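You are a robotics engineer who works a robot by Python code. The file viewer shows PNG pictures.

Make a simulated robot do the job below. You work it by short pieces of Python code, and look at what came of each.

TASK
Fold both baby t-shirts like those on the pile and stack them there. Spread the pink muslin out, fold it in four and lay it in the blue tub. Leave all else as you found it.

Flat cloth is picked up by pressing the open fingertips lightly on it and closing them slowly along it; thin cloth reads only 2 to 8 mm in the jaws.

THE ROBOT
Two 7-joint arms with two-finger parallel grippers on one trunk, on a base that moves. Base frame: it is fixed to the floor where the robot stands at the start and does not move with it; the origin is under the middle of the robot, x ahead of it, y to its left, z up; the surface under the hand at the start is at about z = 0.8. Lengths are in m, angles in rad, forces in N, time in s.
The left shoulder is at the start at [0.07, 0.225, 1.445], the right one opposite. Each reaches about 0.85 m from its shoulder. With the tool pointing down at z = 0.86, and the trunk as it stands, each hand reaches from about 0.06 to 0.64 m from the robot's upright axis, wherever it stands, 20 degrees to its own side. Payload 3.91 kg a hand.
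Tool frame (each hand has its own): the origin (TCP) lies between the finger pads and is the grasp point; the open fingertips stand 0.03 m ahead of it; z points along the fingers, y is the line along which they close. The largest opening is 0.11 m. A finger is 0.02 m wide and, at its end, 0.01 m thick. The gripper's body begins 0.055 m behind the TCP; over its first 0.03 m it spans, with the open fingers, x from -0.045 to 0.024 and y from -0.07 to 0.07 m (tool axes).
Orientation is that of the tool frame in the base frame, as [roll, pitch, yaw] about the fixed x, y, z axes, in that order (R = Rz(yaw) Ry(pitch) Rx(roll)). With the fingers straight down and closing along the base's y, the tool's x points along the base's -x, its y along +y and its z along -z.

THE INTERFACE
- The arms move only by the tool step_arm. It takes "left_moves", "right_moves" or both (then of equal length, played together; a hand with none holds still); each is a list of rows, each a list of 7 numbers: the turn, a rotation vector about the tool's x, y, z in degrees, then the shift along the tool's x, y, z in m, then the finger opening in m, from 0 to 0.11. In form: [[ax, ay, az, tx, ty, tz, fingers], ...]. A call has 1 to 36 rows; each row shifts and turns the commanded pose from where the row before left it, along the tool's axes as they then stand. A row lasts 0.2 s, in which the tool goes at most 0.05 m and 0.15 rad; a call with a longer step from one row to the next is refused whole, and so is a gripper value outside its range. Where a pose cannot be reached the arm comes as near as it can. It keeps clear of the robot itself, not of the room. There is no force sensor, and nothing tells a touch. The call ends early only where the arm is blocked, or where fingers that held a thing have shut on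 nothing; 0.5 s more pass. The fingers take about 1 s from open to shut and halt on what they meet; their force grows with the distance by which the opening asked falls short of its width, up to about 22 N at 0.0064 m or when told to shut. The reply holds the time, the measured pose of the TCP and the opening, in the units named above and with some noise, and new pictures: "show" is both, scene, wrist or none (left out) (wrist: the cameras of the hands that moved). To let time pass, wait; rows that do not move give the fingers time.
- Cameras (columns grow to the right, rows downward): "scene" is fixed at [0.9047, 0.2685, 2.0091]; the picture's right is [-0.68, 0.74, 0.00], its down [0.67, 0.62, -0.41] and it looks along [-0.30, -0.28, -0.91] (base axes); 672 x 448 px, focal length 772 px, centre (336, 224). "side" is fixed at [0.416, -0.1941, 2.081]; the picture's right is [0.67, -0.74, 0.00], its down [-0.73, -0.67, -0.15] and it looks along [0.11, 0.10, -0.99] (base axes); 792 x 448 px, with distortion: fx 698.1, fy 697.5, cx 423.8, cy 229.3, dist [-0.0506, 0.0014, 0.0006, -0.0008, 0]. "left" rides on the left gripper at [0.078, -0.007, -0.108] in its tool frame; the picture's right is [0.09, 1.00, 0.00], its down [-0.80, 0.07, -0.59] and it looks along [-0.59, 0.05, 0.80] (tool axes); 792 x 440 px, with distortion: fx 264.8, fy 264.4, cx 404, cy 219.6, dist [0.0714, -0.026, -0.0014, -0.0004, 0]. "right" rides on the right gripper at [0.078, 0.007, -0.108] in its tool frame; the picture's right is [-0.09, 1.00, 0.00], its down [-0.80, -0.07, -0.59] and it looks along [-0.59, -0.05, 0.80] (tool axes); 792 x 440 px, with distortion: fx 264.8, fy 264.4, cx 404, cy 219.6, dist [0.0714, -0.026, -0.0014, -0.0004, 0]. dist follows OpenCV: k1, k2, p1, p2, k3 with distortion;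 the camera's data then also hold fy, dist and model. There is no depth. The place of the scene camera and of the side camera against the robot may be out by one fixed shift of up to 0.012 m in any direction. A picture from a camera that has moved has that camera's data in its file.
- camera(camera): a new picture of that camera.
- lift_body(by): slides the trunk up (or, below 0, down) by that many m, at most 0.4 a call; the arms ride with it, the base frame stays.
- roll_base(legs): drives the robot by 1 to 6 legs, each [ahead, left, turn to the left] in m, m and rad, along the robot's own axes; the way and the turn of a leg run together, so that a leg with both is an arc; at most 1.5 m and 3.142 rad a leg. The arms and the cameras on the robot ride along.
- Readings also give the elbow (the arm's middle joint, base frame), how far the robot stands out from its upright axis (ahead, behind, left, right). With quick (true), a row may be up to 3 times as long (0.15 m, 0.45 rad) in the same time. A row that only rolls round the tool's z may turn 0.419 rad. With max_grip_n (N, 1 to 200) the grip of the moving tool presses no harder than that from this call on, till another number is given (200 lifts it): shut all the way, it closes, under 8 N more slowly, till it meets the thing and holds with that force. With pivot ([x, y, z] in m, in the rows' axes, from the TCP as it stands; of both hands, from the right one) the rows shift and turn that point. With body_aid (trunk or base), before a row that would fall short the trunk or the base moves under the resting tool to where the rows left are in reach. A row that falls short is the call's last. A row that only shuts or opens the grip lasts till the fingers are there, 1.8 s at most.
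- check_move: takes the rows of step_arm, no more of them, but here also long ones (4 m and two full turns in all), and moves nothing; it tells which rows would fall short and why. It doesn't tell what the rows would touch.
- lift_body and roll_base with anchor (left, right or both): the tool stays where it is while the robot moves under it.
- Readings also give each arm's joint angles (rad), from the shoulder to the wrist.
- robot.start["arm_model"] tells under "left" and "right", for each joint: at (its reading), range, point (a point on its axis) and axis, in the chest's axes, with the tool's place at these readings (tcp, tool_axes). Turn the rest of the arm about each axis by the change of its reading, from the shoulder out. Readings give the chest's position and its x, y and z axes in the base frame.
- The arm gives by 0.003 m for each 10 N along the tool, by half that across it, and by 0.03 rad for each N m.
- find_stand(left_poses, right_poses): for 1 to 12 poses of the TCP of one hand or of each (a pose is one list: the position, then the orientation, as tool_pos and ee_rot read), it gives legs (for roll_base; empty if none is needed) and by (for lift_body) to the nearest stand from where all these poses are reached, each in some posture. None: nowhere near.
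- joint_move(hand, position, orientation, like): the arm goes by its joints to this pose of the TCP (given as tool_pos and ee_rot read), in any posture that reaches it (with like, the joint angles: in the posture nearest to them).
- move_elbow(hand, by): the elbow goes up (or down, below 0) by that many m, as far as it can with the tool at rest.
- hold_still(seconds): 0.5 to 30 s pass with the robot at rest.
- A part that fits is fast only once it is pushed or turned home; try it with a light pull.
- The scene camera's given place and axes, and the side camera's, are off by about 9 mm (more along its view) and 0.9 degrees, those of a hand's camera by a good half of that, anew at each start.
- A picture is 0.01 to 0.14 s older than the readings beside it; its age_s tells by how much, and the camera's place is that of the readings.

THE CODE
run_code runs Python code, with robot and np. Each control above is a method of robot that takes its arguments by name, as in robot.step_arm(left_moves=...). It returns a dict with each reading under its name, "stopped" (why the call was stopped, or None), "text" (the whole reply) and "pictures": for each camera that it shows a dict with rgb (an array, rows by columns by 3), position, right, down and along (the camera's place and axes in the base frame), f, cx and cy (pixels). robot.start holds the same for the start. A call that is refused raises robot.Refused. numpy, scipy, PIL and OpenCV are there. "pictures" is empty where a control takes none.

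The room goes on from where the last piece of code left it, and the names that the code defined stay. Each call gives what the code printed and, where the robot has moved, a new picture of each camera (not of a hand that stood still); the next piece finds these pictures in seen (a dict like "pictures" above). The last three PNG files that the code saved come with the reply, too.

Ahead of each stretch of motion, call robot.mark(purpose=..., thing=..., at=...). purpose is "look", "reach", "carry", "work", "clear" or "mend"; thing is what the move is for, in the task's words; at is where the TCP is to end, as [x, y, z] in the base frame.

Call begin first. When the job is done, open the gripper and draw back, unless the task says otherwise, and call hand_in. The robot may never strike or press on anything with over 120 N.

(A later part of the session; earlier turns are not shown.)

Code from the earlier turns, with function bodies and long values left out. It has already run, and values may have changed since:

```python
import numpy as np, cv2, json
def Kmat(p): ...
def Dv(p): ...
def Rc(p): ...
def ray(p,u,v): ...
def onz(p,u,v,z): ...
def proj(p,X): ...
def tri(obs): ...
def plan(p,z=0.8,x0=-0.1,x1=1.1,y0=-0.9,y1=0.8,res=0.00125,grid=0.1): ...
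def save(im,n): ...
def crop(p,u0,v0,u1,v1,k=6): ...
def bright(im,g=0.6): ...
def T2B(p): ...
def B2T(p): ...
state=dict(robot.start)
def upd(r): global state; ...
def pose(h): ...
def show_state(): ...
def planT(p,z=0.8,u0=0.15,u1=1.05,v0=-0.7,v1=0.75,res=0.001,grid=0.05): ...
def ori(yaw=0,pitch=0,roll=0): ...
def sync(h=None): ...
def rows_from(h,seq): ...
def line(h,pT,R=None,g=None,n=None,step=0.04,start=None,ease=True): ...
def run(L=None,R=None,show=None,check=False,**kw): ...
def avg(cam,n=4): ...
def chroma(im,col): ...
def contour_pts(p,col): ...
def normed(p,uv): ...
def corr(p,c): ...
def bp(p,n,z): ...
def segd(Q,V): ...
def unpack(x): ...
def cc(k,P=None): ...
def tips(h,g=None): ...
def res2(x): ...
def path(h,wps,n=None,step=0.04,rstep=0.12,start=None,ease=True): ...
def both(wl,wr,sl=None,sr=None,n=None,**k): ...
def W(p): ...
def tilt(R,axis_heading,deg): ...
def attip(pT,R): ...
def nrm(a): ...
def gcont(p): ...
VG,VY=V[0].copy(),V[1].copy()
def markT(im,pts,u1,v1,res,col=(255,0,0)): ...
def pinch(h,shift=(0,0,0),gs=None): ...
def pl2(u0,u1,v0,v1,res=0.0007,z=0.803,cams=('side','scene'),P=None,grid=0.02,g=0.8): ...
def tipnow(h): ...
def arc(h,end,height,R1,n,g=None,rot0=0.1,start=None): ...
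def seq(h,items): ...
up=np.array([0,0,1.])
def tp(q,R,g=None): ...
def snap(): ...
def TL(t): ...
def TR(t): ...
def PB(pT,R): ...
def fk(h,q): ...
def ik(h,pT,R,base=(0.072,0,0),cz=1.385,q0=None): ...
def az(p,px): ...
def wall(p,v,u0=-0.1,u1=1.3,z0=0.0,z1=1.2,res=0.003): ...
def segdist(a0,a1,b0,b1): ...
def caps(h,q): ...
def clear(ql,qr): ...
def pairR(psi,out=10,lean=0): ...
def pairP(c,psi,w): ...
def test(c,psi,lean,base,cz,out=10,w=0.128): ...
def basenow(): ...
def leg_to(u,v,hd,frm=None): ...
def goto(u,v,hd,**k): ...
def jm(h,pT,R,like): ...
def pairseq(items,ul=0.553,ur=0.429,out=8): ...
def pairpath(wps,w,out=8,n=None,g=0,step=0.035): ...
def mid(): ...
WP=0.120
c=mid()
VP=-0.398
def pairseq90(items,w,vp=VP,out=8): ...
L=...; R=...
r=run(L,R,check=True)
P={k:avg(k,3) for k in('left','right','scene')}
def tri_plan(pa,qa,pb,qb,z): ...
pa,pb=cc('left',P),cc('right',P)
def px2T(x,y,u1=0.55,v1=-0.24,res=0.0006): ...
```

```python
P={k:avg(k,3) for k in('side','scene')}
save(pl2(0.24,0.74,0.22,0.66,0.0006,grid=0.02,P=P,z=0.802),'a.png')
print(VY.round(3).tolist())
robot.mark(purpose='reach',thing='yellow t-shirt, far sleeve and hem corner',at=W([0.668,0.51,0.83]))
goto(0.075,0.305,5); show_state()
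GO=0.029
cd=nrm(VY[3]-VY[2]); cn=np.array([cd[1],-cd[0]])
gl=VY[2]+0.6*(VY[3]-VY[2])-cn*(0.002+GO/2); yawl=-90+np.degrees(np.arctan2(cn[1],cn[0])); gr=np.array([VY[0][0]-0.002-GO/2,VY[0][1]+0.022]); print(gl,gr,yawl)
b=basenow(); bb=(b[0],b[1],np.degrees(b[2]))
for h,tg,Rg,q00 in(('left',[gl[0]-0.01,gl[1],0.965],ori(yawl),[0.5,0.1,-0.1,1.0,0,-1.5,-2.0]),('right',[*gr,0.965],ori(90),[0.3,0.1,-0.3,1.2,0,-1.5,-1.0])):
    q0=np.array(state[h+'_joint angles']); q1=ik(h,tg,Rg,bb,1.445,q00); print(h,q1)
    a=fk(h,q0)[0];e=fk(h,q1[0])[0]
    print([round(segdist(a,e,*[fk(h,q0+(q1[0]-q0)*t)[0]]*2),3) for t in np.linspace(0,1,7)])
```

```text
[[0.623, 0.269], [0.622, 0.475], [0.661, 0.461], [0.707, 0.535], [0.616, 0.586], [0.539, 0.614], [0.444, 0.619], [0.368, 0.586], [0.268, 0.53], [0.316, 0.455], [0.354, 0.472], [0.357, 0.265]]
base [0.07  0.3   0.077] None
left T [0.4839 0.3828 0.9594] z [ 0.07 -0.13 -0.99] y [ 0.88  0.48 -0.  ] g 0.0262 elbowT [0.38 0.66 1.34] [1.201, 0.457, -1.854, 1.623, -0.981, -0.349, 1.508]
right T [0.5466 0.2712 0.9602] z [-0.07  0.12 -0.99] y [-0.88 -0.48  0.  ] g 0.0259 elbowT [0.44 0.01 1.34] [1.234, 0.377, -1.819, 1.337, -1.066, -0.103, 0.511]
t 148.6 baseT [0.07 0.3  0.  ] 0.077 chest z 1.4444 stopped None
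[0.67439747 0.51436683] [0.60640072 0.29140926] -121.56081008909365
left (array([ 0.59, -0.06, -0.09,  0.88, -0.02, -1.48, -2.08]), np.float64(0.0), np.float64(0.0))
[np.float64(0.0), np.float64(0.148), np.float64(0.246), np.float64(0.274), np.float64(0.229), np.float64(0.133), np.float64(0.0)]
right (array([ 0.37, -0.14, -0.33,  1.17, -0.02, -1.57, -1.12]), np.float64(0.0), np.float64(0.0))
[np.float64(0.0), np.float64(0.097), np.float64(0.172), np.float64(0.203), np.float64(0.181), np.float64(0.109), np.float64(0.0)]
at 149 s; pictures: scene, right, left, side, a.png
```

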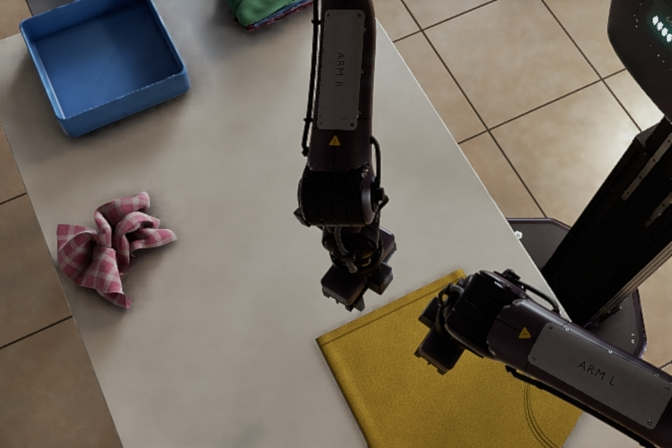

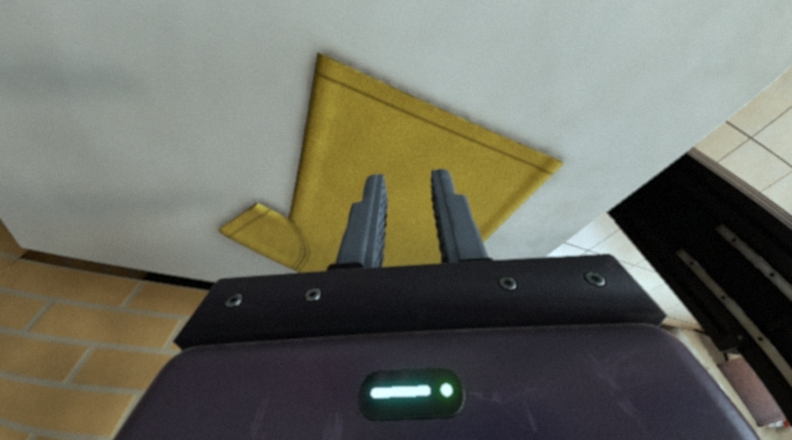

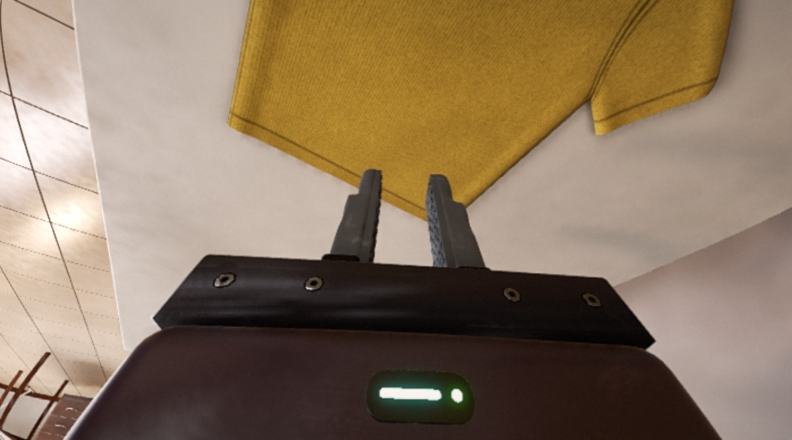

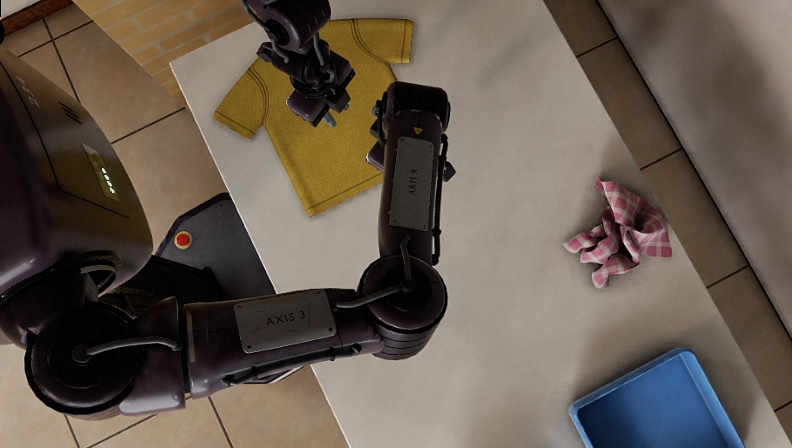

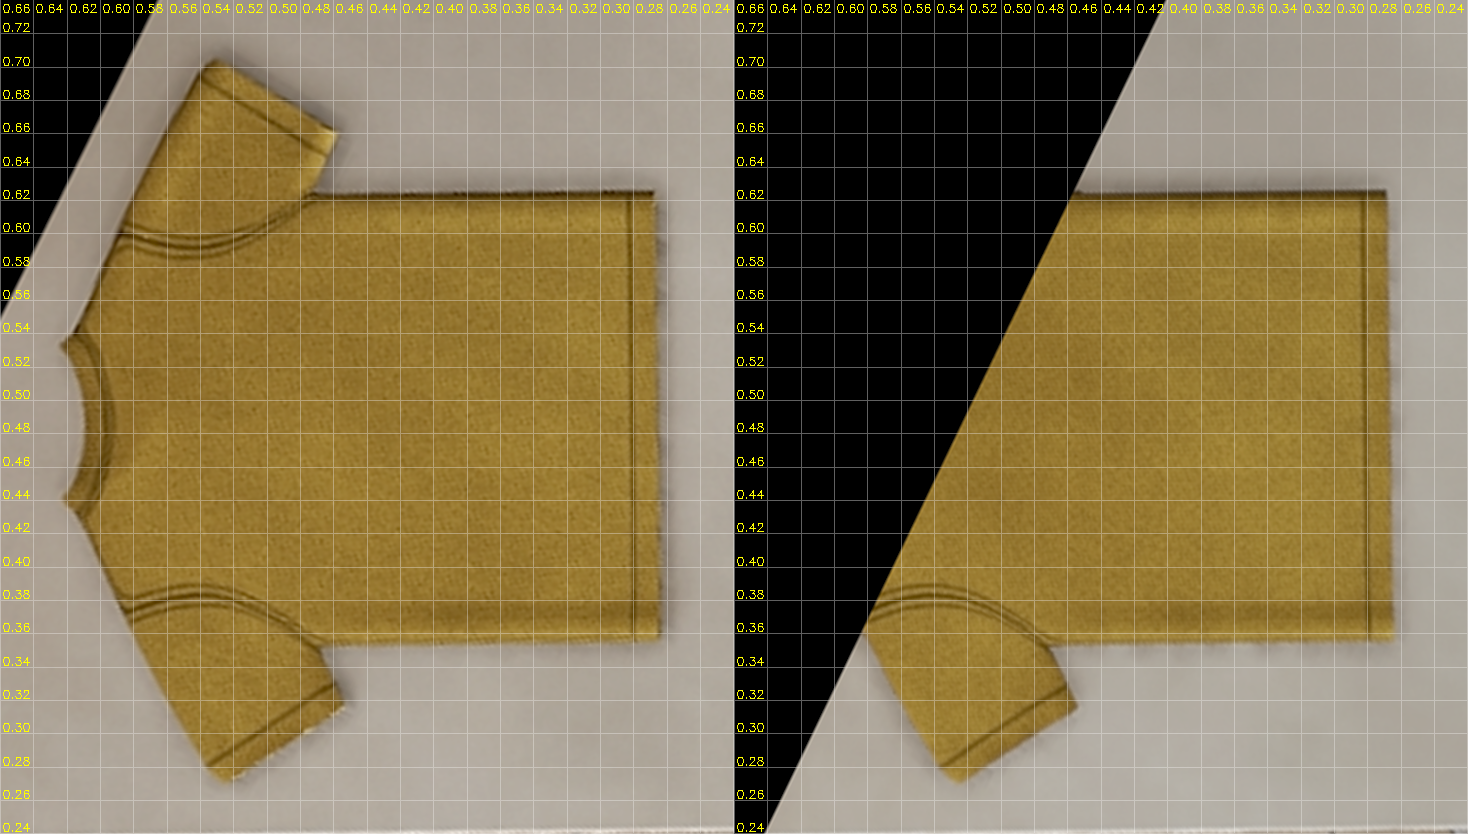

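```python
r=upd(robot.move_elbow(hand='left',by=-0.25)); sync('left'); print(r['stopped']); show_state()
c0=np.array([0.661,0.459]);c1=np.array([0.705,0.533]); cd=nrm(c1-c0); cn=np.array([cd[1],-cd[0]])
gl=c0+0.6*(c1-c0)-cn*(0.002+GO/2); yawl=-90+np.degrees(np.arctan2(cn[1],cn[0])); gr=np.array([0.625-0.002-GO/2,0.268+0.022]); print(gl,gr,yawl)
L,R=both([([*gl,0.95],ori(yawl),GO)],[([*gr,0.95],ori(90),GO)])
r=run(L,R,check=True)
```

```text
None
left T [0.4841 0.382  0.9591] z [ 0.06 -0.12 -0.99] y [ 0.88  0.48 -0.  ] g 0.0262 elbowT [0.24 0.61 1.18] [0.377, 0.281, -0.677, 1.51, -1.461, -1.051, 0.956]
right T [0.5468 0.2703 0.9601] z [-0.07  0.12 -0.99] y [-0.88 -0.48  0.  ] g 0.0259 elbowT [0.44 0.01 1.34] [1.234, 0.375, -1.819, 1.335, -1.066, -0.101, 0.51]
t 150.7 baseT [0.07 0.3  0.  ] 0.077 chest z 1.444 stopped None
[0.67321766 0.51183274] [0.6085 0.29  ] -120.73548770192005
every row is in reach
at 151 s; pictures: scene, side
```

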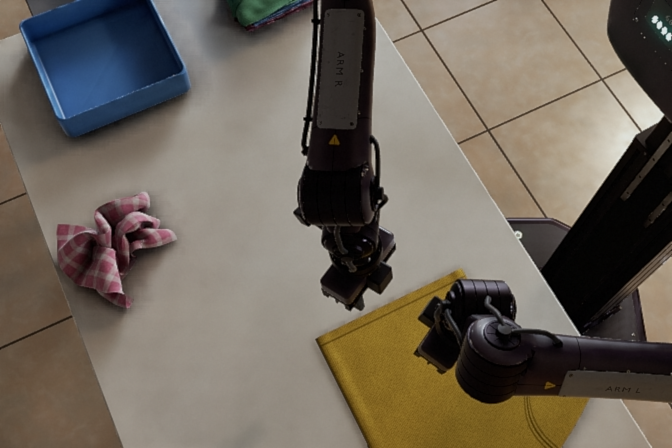

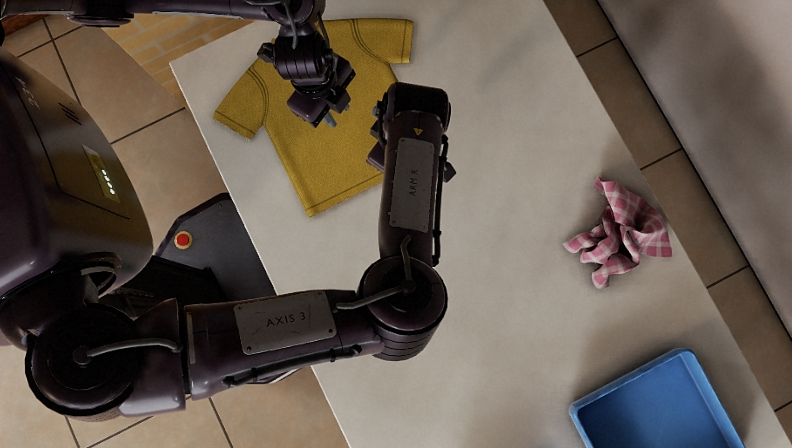

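```python
q1=ik('left',[*gl,0.945],ori(yawl),bb,1.445,[0.5,0.1,-0.1,1.0,0,-1.5,-2.0]); print(q1)
try:
    jm('left',[*gl,0.945],ori(yawl),q1[0])
except robot.Refused as e:
    print(e); run(path('left',[([*gl,0.945],ori(yawl),GO)]))
run(R=path('right',[([*gr,0.945],ori(90),GO)]))
upd(robot.lift_body(by=-0.09)); sync(); show_state()
P={k:avg(k,2) for k in('left','right')}
ims=[]
for h,v1 in(('left',0.63),('right',0.40)):
    im=planT(cc(h,P),0.803,0.5,0.75,v1-0.22,v1,0.0004,0.02); ims.append(markT(im,[B2T(t) for t in tips(h,GO)],0.75,v1,0.0004))
save(np.hstack(ims),'a.png')
```

```text
(array([ 0.66, -0.06, -0.09,  0.72, -0.02, -1.39, -2.05]), np.float64(0.0), np.float64(0.0))
left None
right err mm [ 0.3 -0.4  0.1] deg 0.3 g 0.0288
left T [0.6731 0.5124 0.8555] z [ 0.  0. -1.] y [ 0.86 -0.51  0.  ] g 0.0262 elbowT [0.31 0.53 1.12] [0.597, -0.049, -0.096, 0.833, -0.077, -1.426, -1.998]
right T [0.6083 0.2893 0.8559] z [ 0. -0. -1.] y [-1.    0.01 -0.  ] g 0.0288 elbowT [0.44 0.08 1.24] [1.192, 0.127, -1.766, 0.913, -1.145, -0.157, 0.871]
t 158.8 baseT [0.07 0.3  0.  ] 0.077 chest z 1.3548 stopped None
at 159 s; pictures: scene, right, left, side, a.png
```

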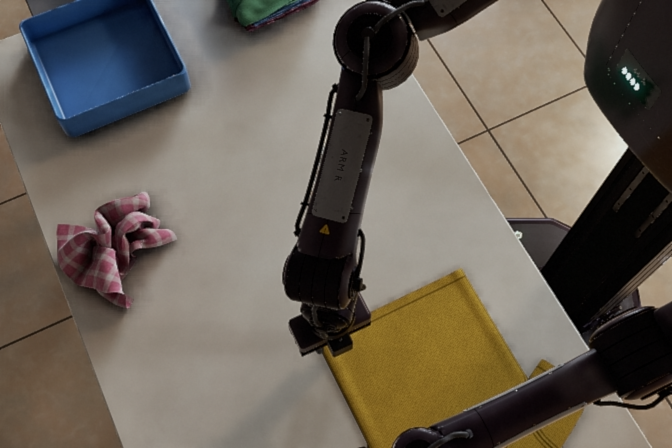

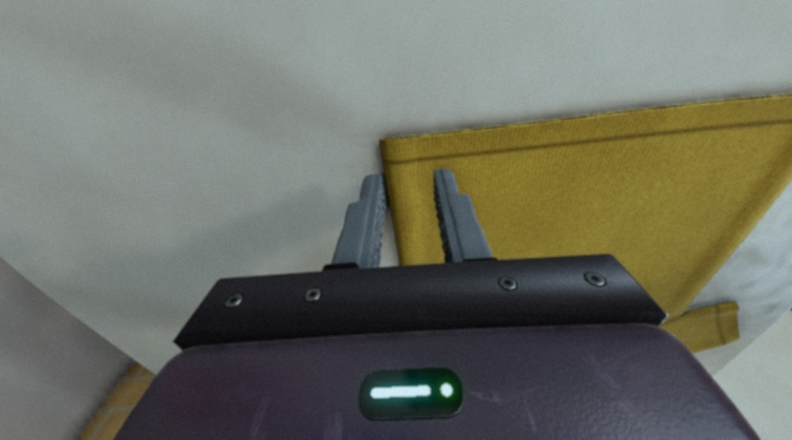

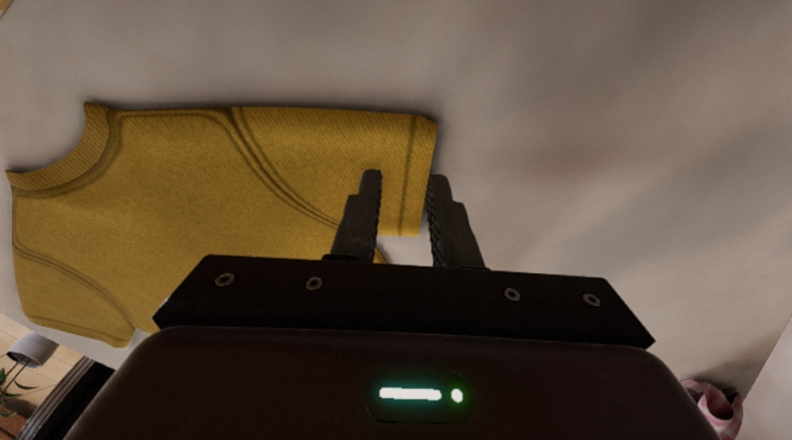

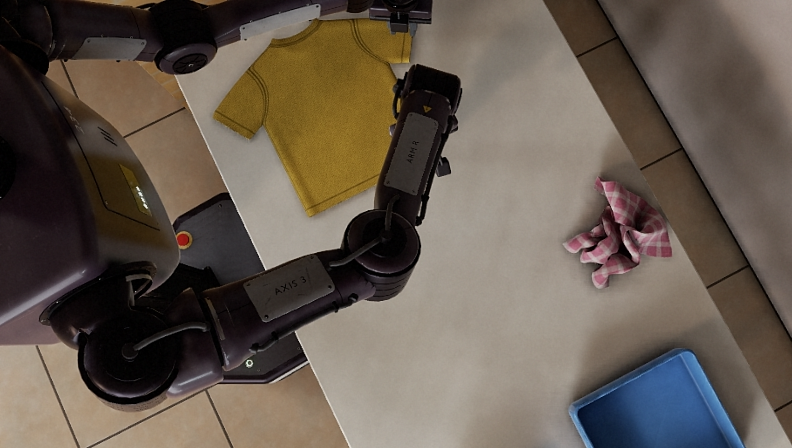

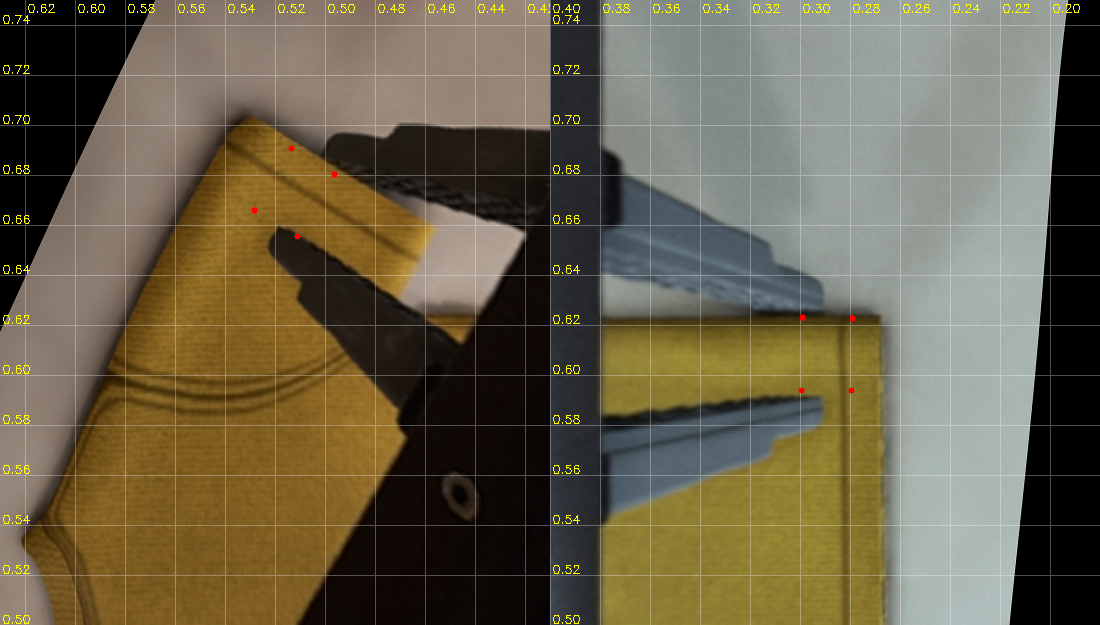

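```python
gr=np.array([0.607,0.290])
L,R=both([([*gl,0.830],ori(yawl),GO)],[([*gr,0.830],ori(90),GO)],n=4); run(L,R)
robot.mark(purpose='work',thing='yellow t-shirt: pinch the far side and fold it in',at=W([0.47,0.51,0.845]))
run(pinch('left',[*(-cn*0.012),0]),pinch('right',[-0.012,0,0])); print(tipnow('left'),tipnow('right'))
P=snap(); save(pl2(0.24,0.74,0.22,0.66,0.0006,grid=0.02,P=P,z=0.802),'a.png')
for tl in(38,30):
    RL=tilt(ori(-60),20,tl); RR=tilt(ori(90),0,tl)
    L=arc('left',[0.478,0.524,0.817],0.072,RL,15); R=arc('right',[0.535,0.290,0.817],0.026,RR,15)
    r=run(L,R,check=True)
```

```text
left err mm [0.8 0.3 2.2] deg 0.2 g 0.029
right err mm [0.3 0.6 2. ] deg 0.3 g 0.0288
left err mm [ 0.9 -1.   2.3] deg 0.3 g 0.0053
right err mm [-0.3  0.5  2.1] deg 0.2 g 0.0041
[0.66290323 0.51796565 0.8       ] [0.595 0.29  0.8  ]
every row is in reach
every row is in reach
at 163 s; pictures: scene, right, left, side, a.png
```

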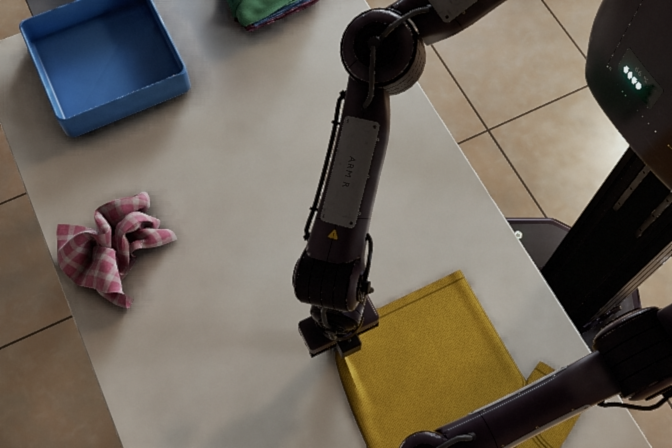

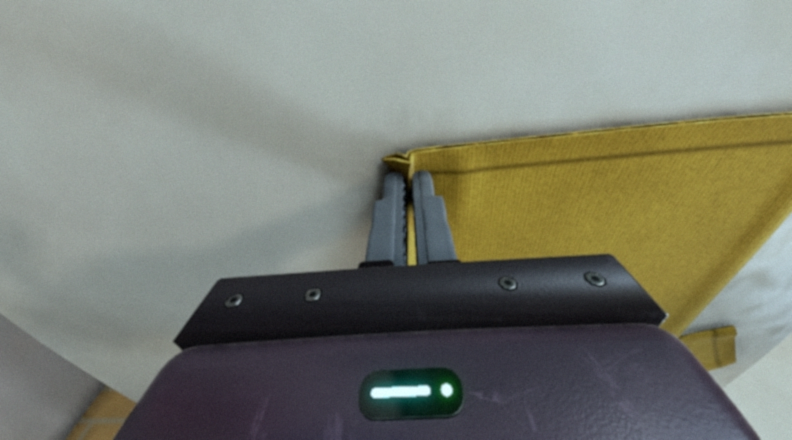

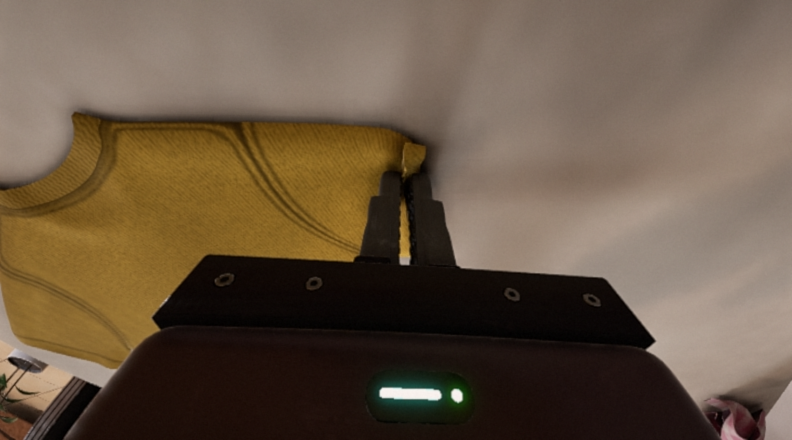

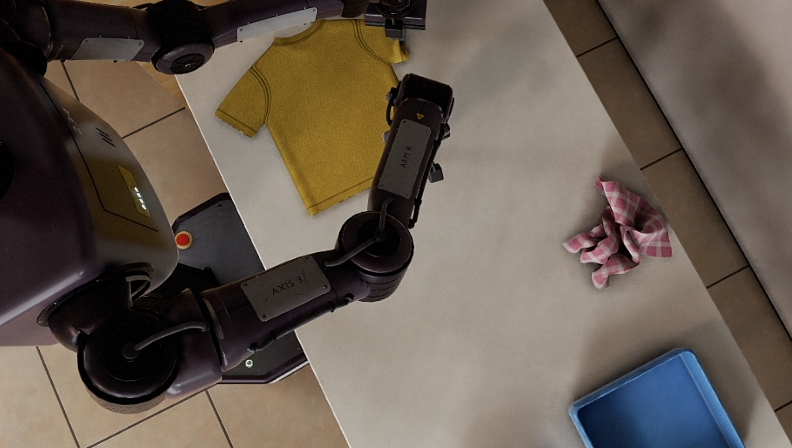

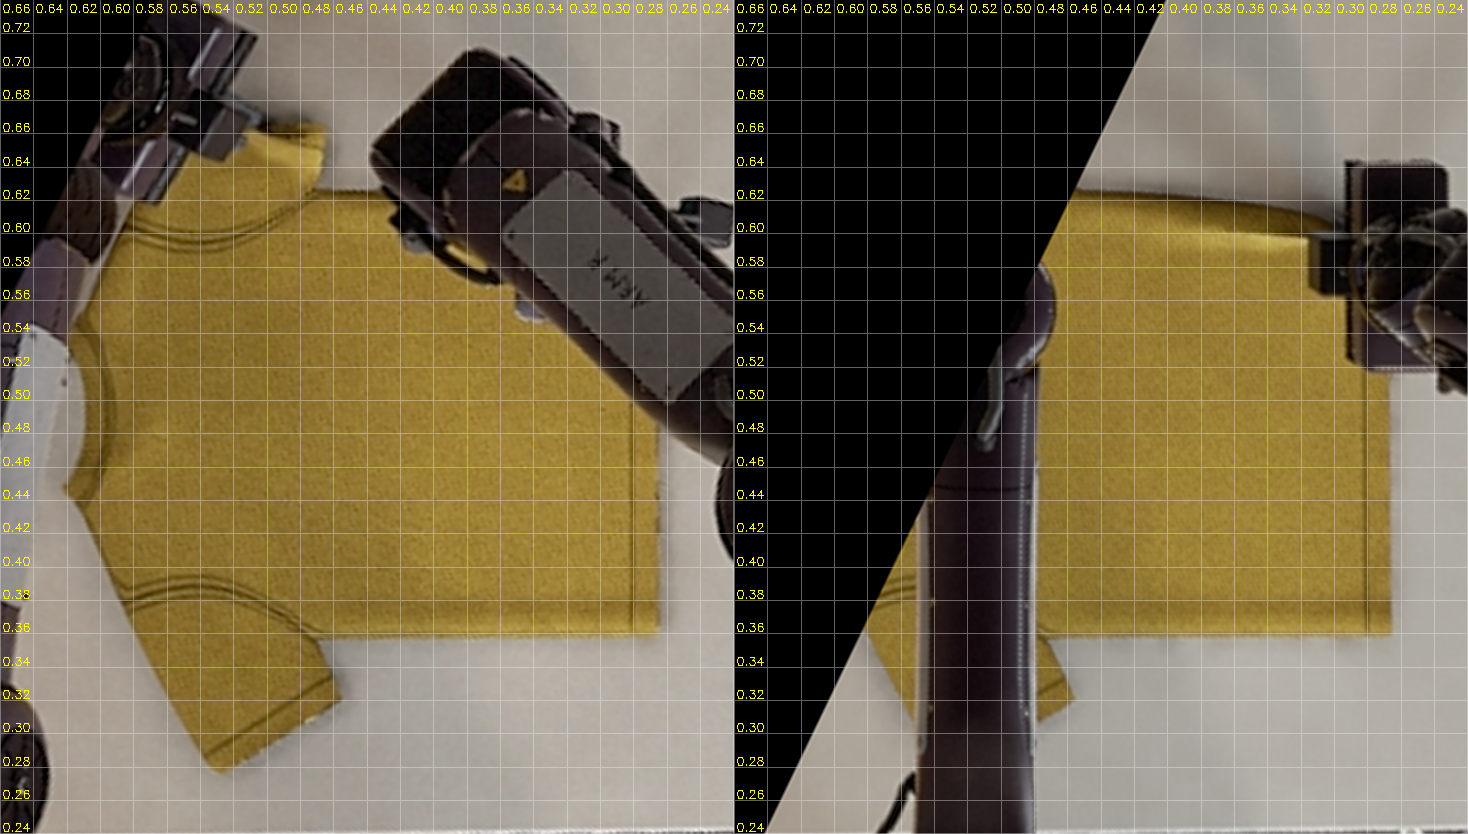

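```python
RL=tilt(ori(-60),10,35); RR=tilt(ori(90),0,38)
L=arc('left',[0.483,0.524,0.817],0.070,RL,15); R=arc('right',[0.541,0.290,0.817],0.025,RR,15)
r=run(L,R,check=True)
if 'short' not in r['text']: run(L,R); show_state()
P=snap(); save(pl2(0.34,0.64,0.22,0.66,0.0006,grid=0.02,P=P,z=0.805),'a.png')
```

```text
every row is in reach
left err mm [ 0.2 -0.3  0.2] deg 0.4 g 0.0043
right err mm [-0.2 -0.8  0.3] deg 0.4 g 0.0038
left T [0.4663 0.5208 0.8418] z [ 0.56  0.1  -0.82] y [0.7  0.47 0.53] g 0.0043 elbowT [0.01 0.49 1.08] [-0.49, -0.11, -0.122, 1.878, 0.297, -0.761, -1.389]
right T [0.5223 0.2892 0.8409] z [ 0.61  0.   -0.79] y [-0.79 -0.   -0.61] g 0.0038 elbowT [0.43 0.03 1.22] [1.138, 0.307, -2.098, 1.602, -0.618, -1.059, 1.124]
t 166.4 baseT [0.07 0.3  0.  ] 0.077 chest z 1.3544 stopped None
at 166 s; pictures: scene, right, left, side, a.png
```

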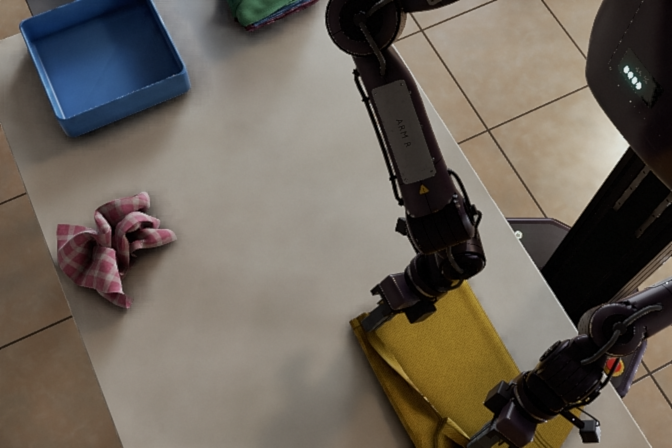

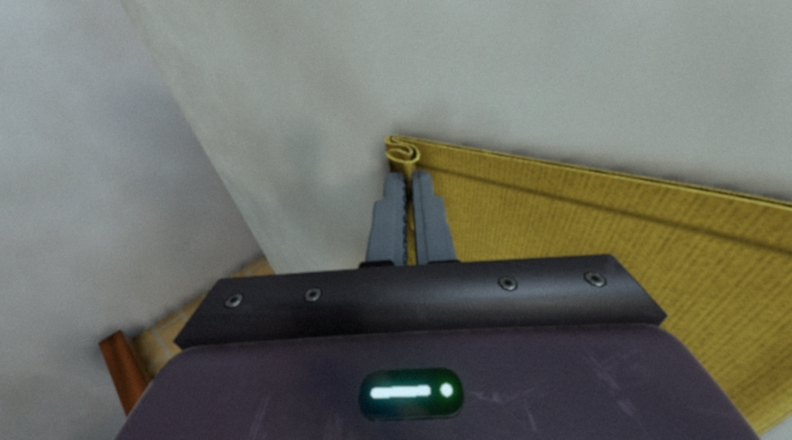

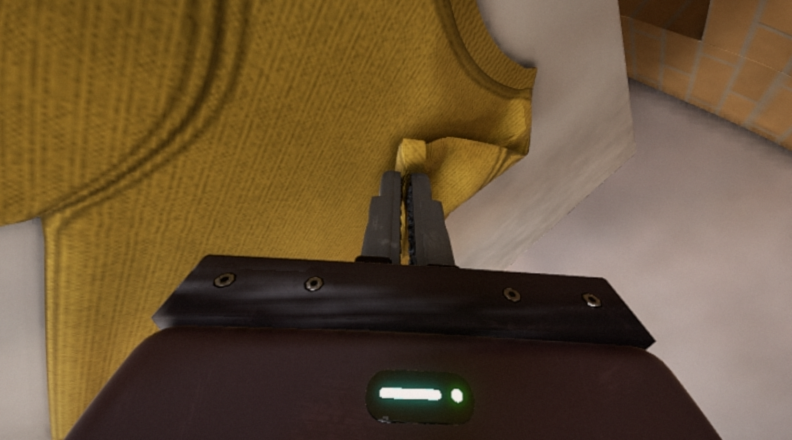

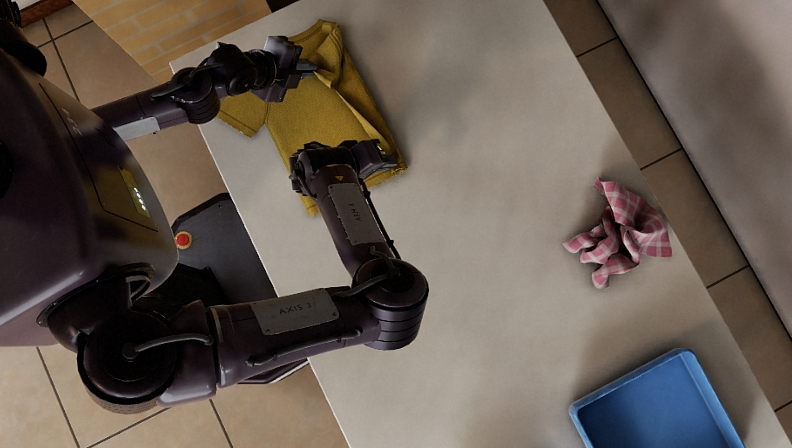

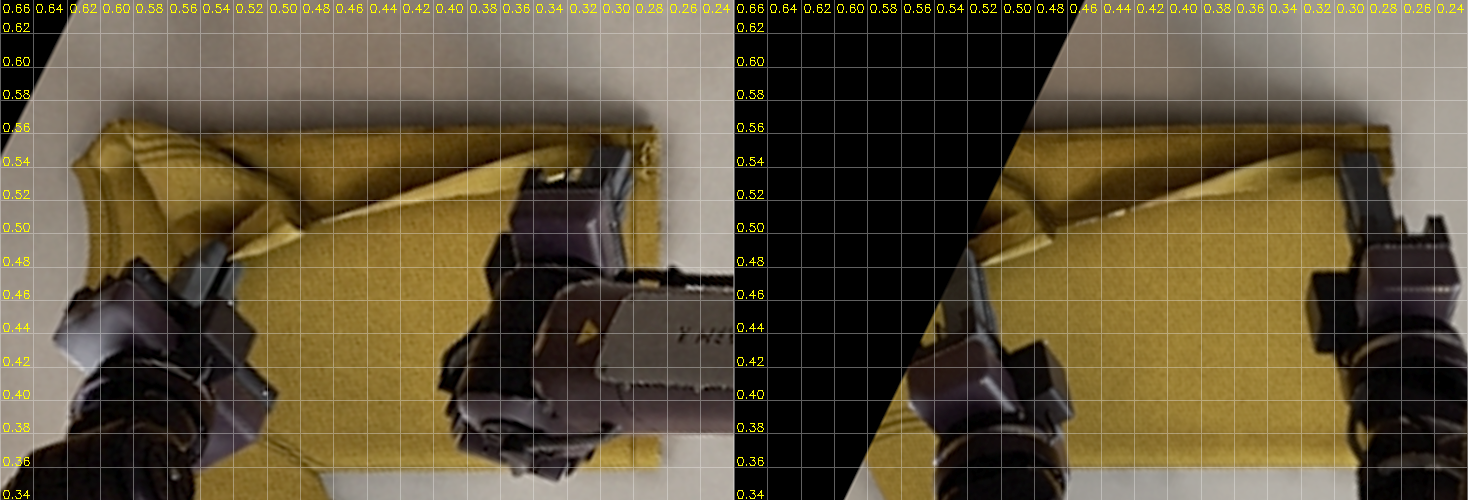

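```python
robot.mark(purpose='clear',thing='yellow t-shirt: let go of the far side',at=W([0.45,0.505,0.875]))
dl=np.array([-0.86,-0.5,0]); dr=np.array([-1,0,0.])
a=np.array([0.477,0.522,0.816]); b=np.array([0.539,0.290,0.816])
def TL(t): return tilt(ori(-59),10,t)
def TR(t): return tilt(ori(90),0,t)
prof=[(-0.002,0,1,0),(0,0,1,0.02),(0,0.002,1,0.02),(0.001,0.003,0.97,0.02),(0.008,0.003,0.87,0.02),(0.018,0.003,0.72,0.02),(0.030,0.004,0.55,0.02),(0.042,0.009,0.36,0.02),(0.050,0.02,0.17,0.024),(0.052,0.032,0,0.029)]
L=seq('left',[(a+dl*s_+up*h_,TL(35*f),g_) for s_,h_,f,g_ in prof]); R=seq('right',[(b+dr*s_+up*h_,TR(38*f),g_) for s_,h_,f,g_ in prof])
r=run(L,R,check=True)
if 'short' not in r['text']: run(L,R); show_state()
P=snap(); save(pl2(0.24,0.64,0.22,0.66,0.0006,grid=0.02,P=P,z=0.803),'a.png')
```

```text
every row is in reach
left err mm [ 0.6  0.3 -0.1] deg 0.4 g 0.0293
right err mm [ 0.2 -1.  -1.1] deg 0.4 g 0.0288
left T [0.4329 0.4963 0.8779] z [-0.01 -0.   -1.  ] y [ 0.86  0.52 -0.01] g 0.0293 elbowT [0.09 0.57 1.06] [-0.173, 0.159, -0.408, 1.873, 0.742, -1.682, -1.412]
right T [0.4872 0.289  0.8769] z [-0.01  0.   -1.  ] y [-1.   -0.    0.01] g 0.0288 elbowT [0.43 0.02 1.23] [1.117, 0.347, -1.691, 1.506, -1.255, -0.401, 1.192]
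t 168.9 baseT [0.07 0.3  0.  ] 0.077 chest z 1.3545 stopped None
at 169 s; pictures: scene, right, left, side, a.png
```

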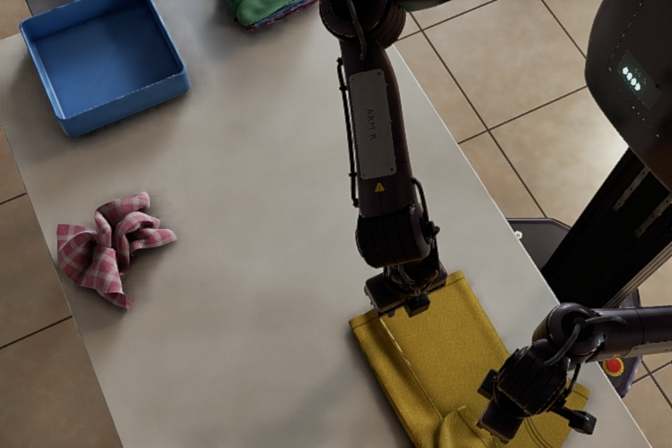

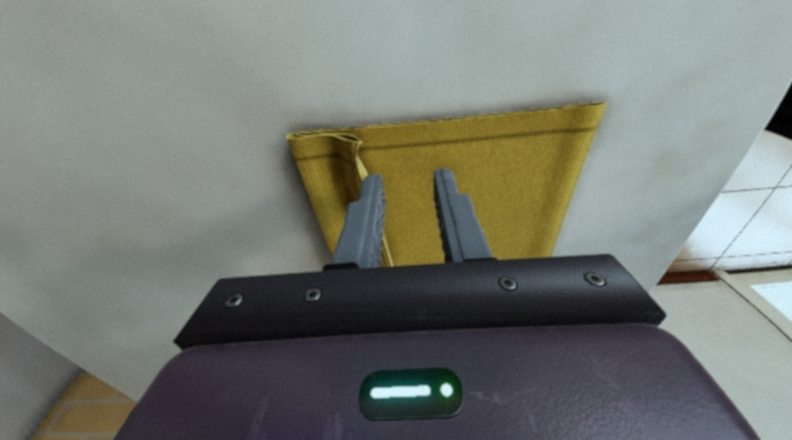

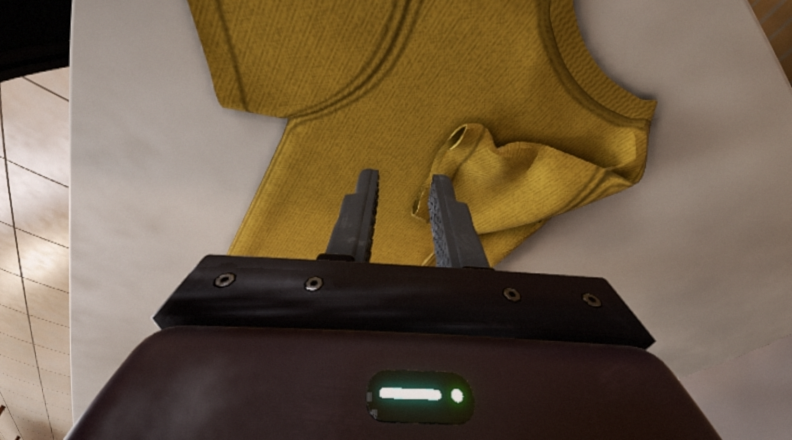

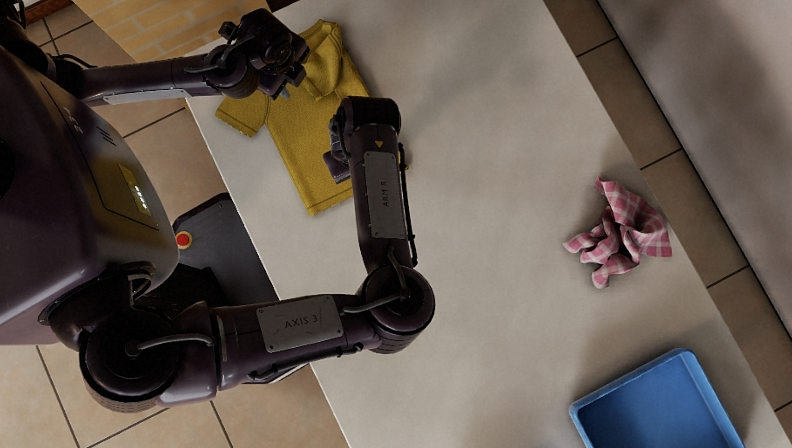

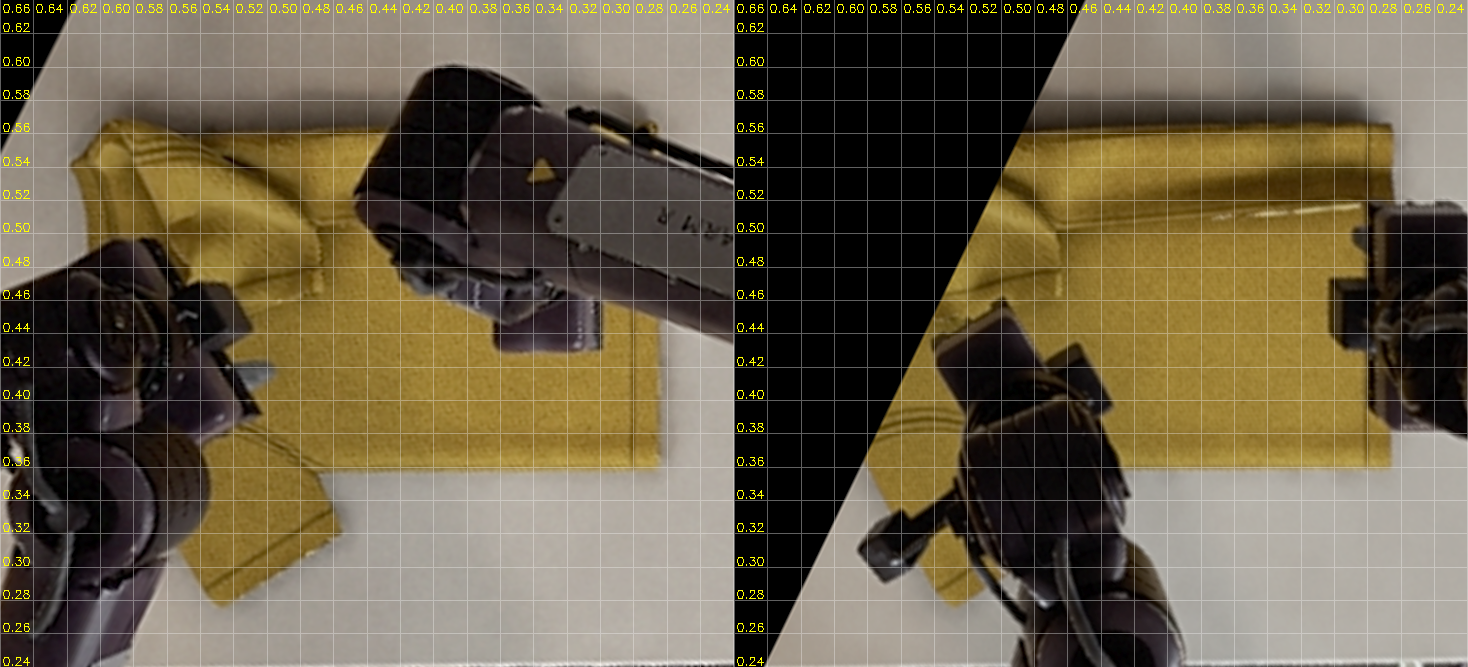

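```python
c0=np.array([0.321,0.455]);c1=np.array([0.277,0.526]); cd=nrm(c1-c0); cn=np.array([-cd[1],cd[0]]); print(cn)
gl=c0+0.6*(c1-c0)-cn*(0.002+GO/2); gr=np.array([0.359+0.002+GO/2,0.265+0.022])
robot.mark(purpose='reach',thing='yellow t-shirt, near sleeve and hem corner',at=W([*gl,0.83]))
L,R=both([([gl[0]+0.03,gl[1]-0.003,0.872],ori(-58),GO),([*gl,0.85],),([*gl,0.830],)],[([gr[0]+0.028,gr[1],0.872],ori(90),GO),([*gr,0.85],),([*gr,0.830],)],step=0.024)
r=run(L,R,check=True)
if 'short' not in r['text']: run(L,R); show_state()
```

```text
[-0.85000991 -0.5267667 ]
every row is in reach
left err mm [ 0.3 -0.7  2.3] deg 0.2 g 0.0293
right err mm [ 0.1 -1.4  2. ] deg 0.2 g 0.029
left T [0.309  0.5056 0.8323] z [-0. -0. -1.] y [ 0.85  0.53 -0.  ] g 0.0293 elbowT [-0.03  0.52  1.1 ] [-0.614, 0.026, -0.276, 2.025, 0.747, -1.372, -1.585]
right T [0.3756 0.2856 0.832 ] z [ 0.  0. -1.] y [-1. -0. -0.] g 0.029 elbowT [0.4  0.01 1.19] [0.969, 0.372, -1.81, 1.695, -1.155, -0.613, 1.335]
t 171.0 baseT [0.07 0.3  0.  ] 0.077 chest z 1.3546 stopped None
at 171 s; pictures: scene, right, left, side
```

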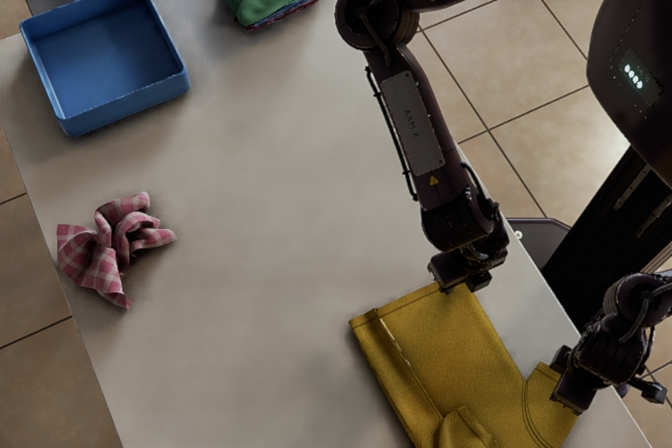

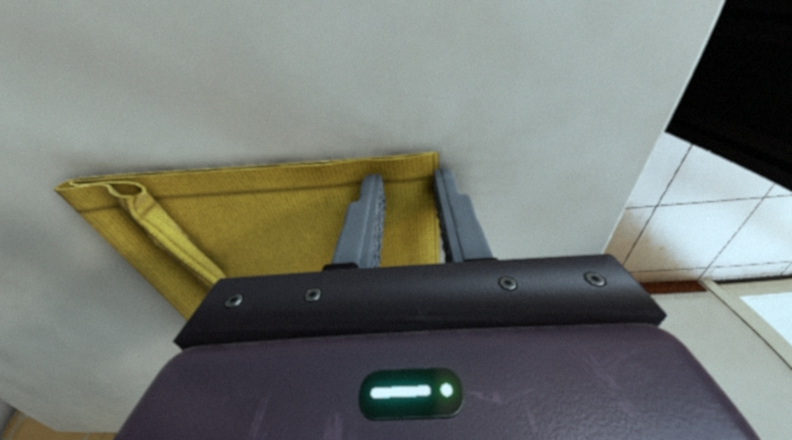

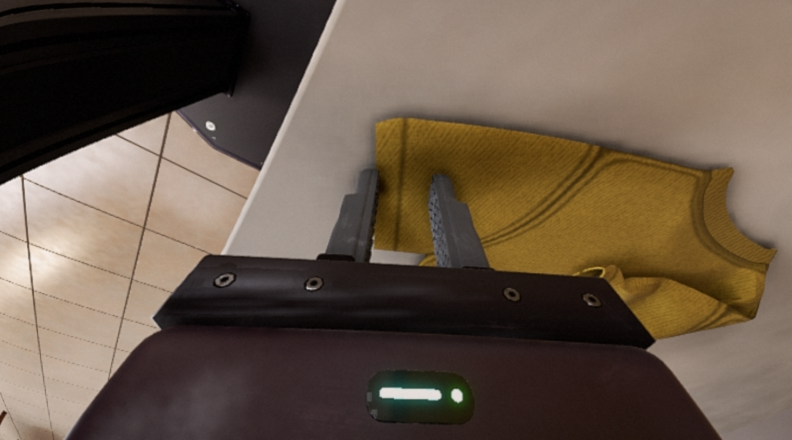

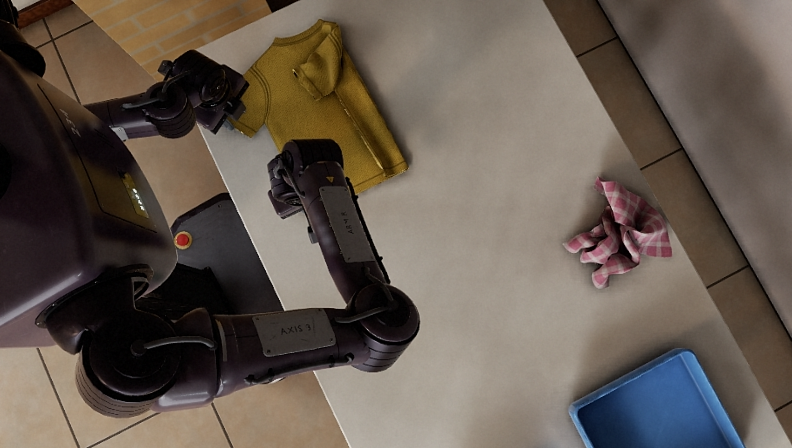

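```python
robot.mark(purpose='work',thing='yellow t-shirt: pinch the near side and fold it in',at=W([0.50,0.515,0.855]))
run(pinch('left',[*(-cn*0.012),0]),pinch('right',[0.012,0,0])); print(tipnow('left'),tipnow('right'))
RL=tilt(ori(-120),180,18); RR=tilt(ori(90),180,35)
L=arc('left',[0.502,0.518,0.826],0.068,RL,15); R=arc('right',[0.446,0.287,0.817],0.025,RR,15)
r=run(L,R,check=True)
if 'short' not in r['text'] and min(state['left_grip_width'],state['right_grip_width'])>0.002: run(L,R); show_state()
P=snap(); save(pl2(0.34,0.64,0.22,0.66,0.0006,grid=0.02,P=P,z=0.805),'a.png')
```

```text
left err mm [ 0.5 -0.5  2.3] deg 0.3 g 0.0038
right err mm [-1.3 -0.7  2.2] deg 0.5 g 0.0031
[0.31882528 0.51261285 0.8       ] [0.3875 0.287  0.8   ]
every row is in reach
left err mm [ 0.2 -0.2 -0.2] deg 0.3 g 0.0036
right err mm [-0.8 -0.7 -0.8] deg 0.3 g 0.0029
left T [0.5115 0.5178 0.8543] z [-0.31 -0.   -0.95] y [ 0.82 -0.5  -0.27] g 0.0036 elbowT [0.21 0.53 1.06] [0.206, 0.009, -0.192, 1.347, 0.284, -1.868, -2.274]
right T [0.4624 0.2863 0.8408] z [-0.57 -0.01 -0.82] y [-0.82 -0.    0.57] g 0.0029 elbowT [0.43 0.13 1.23] [1.19, -0.023, -2.086, 0.812, -1.307, 0.543, 0.913]
t 177.1 baseT [0.07 0.3  0.  ] 0.077 chest z 1.3543 stopped None
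at 177 s; pictures: scene, right, left, side, a.png
```

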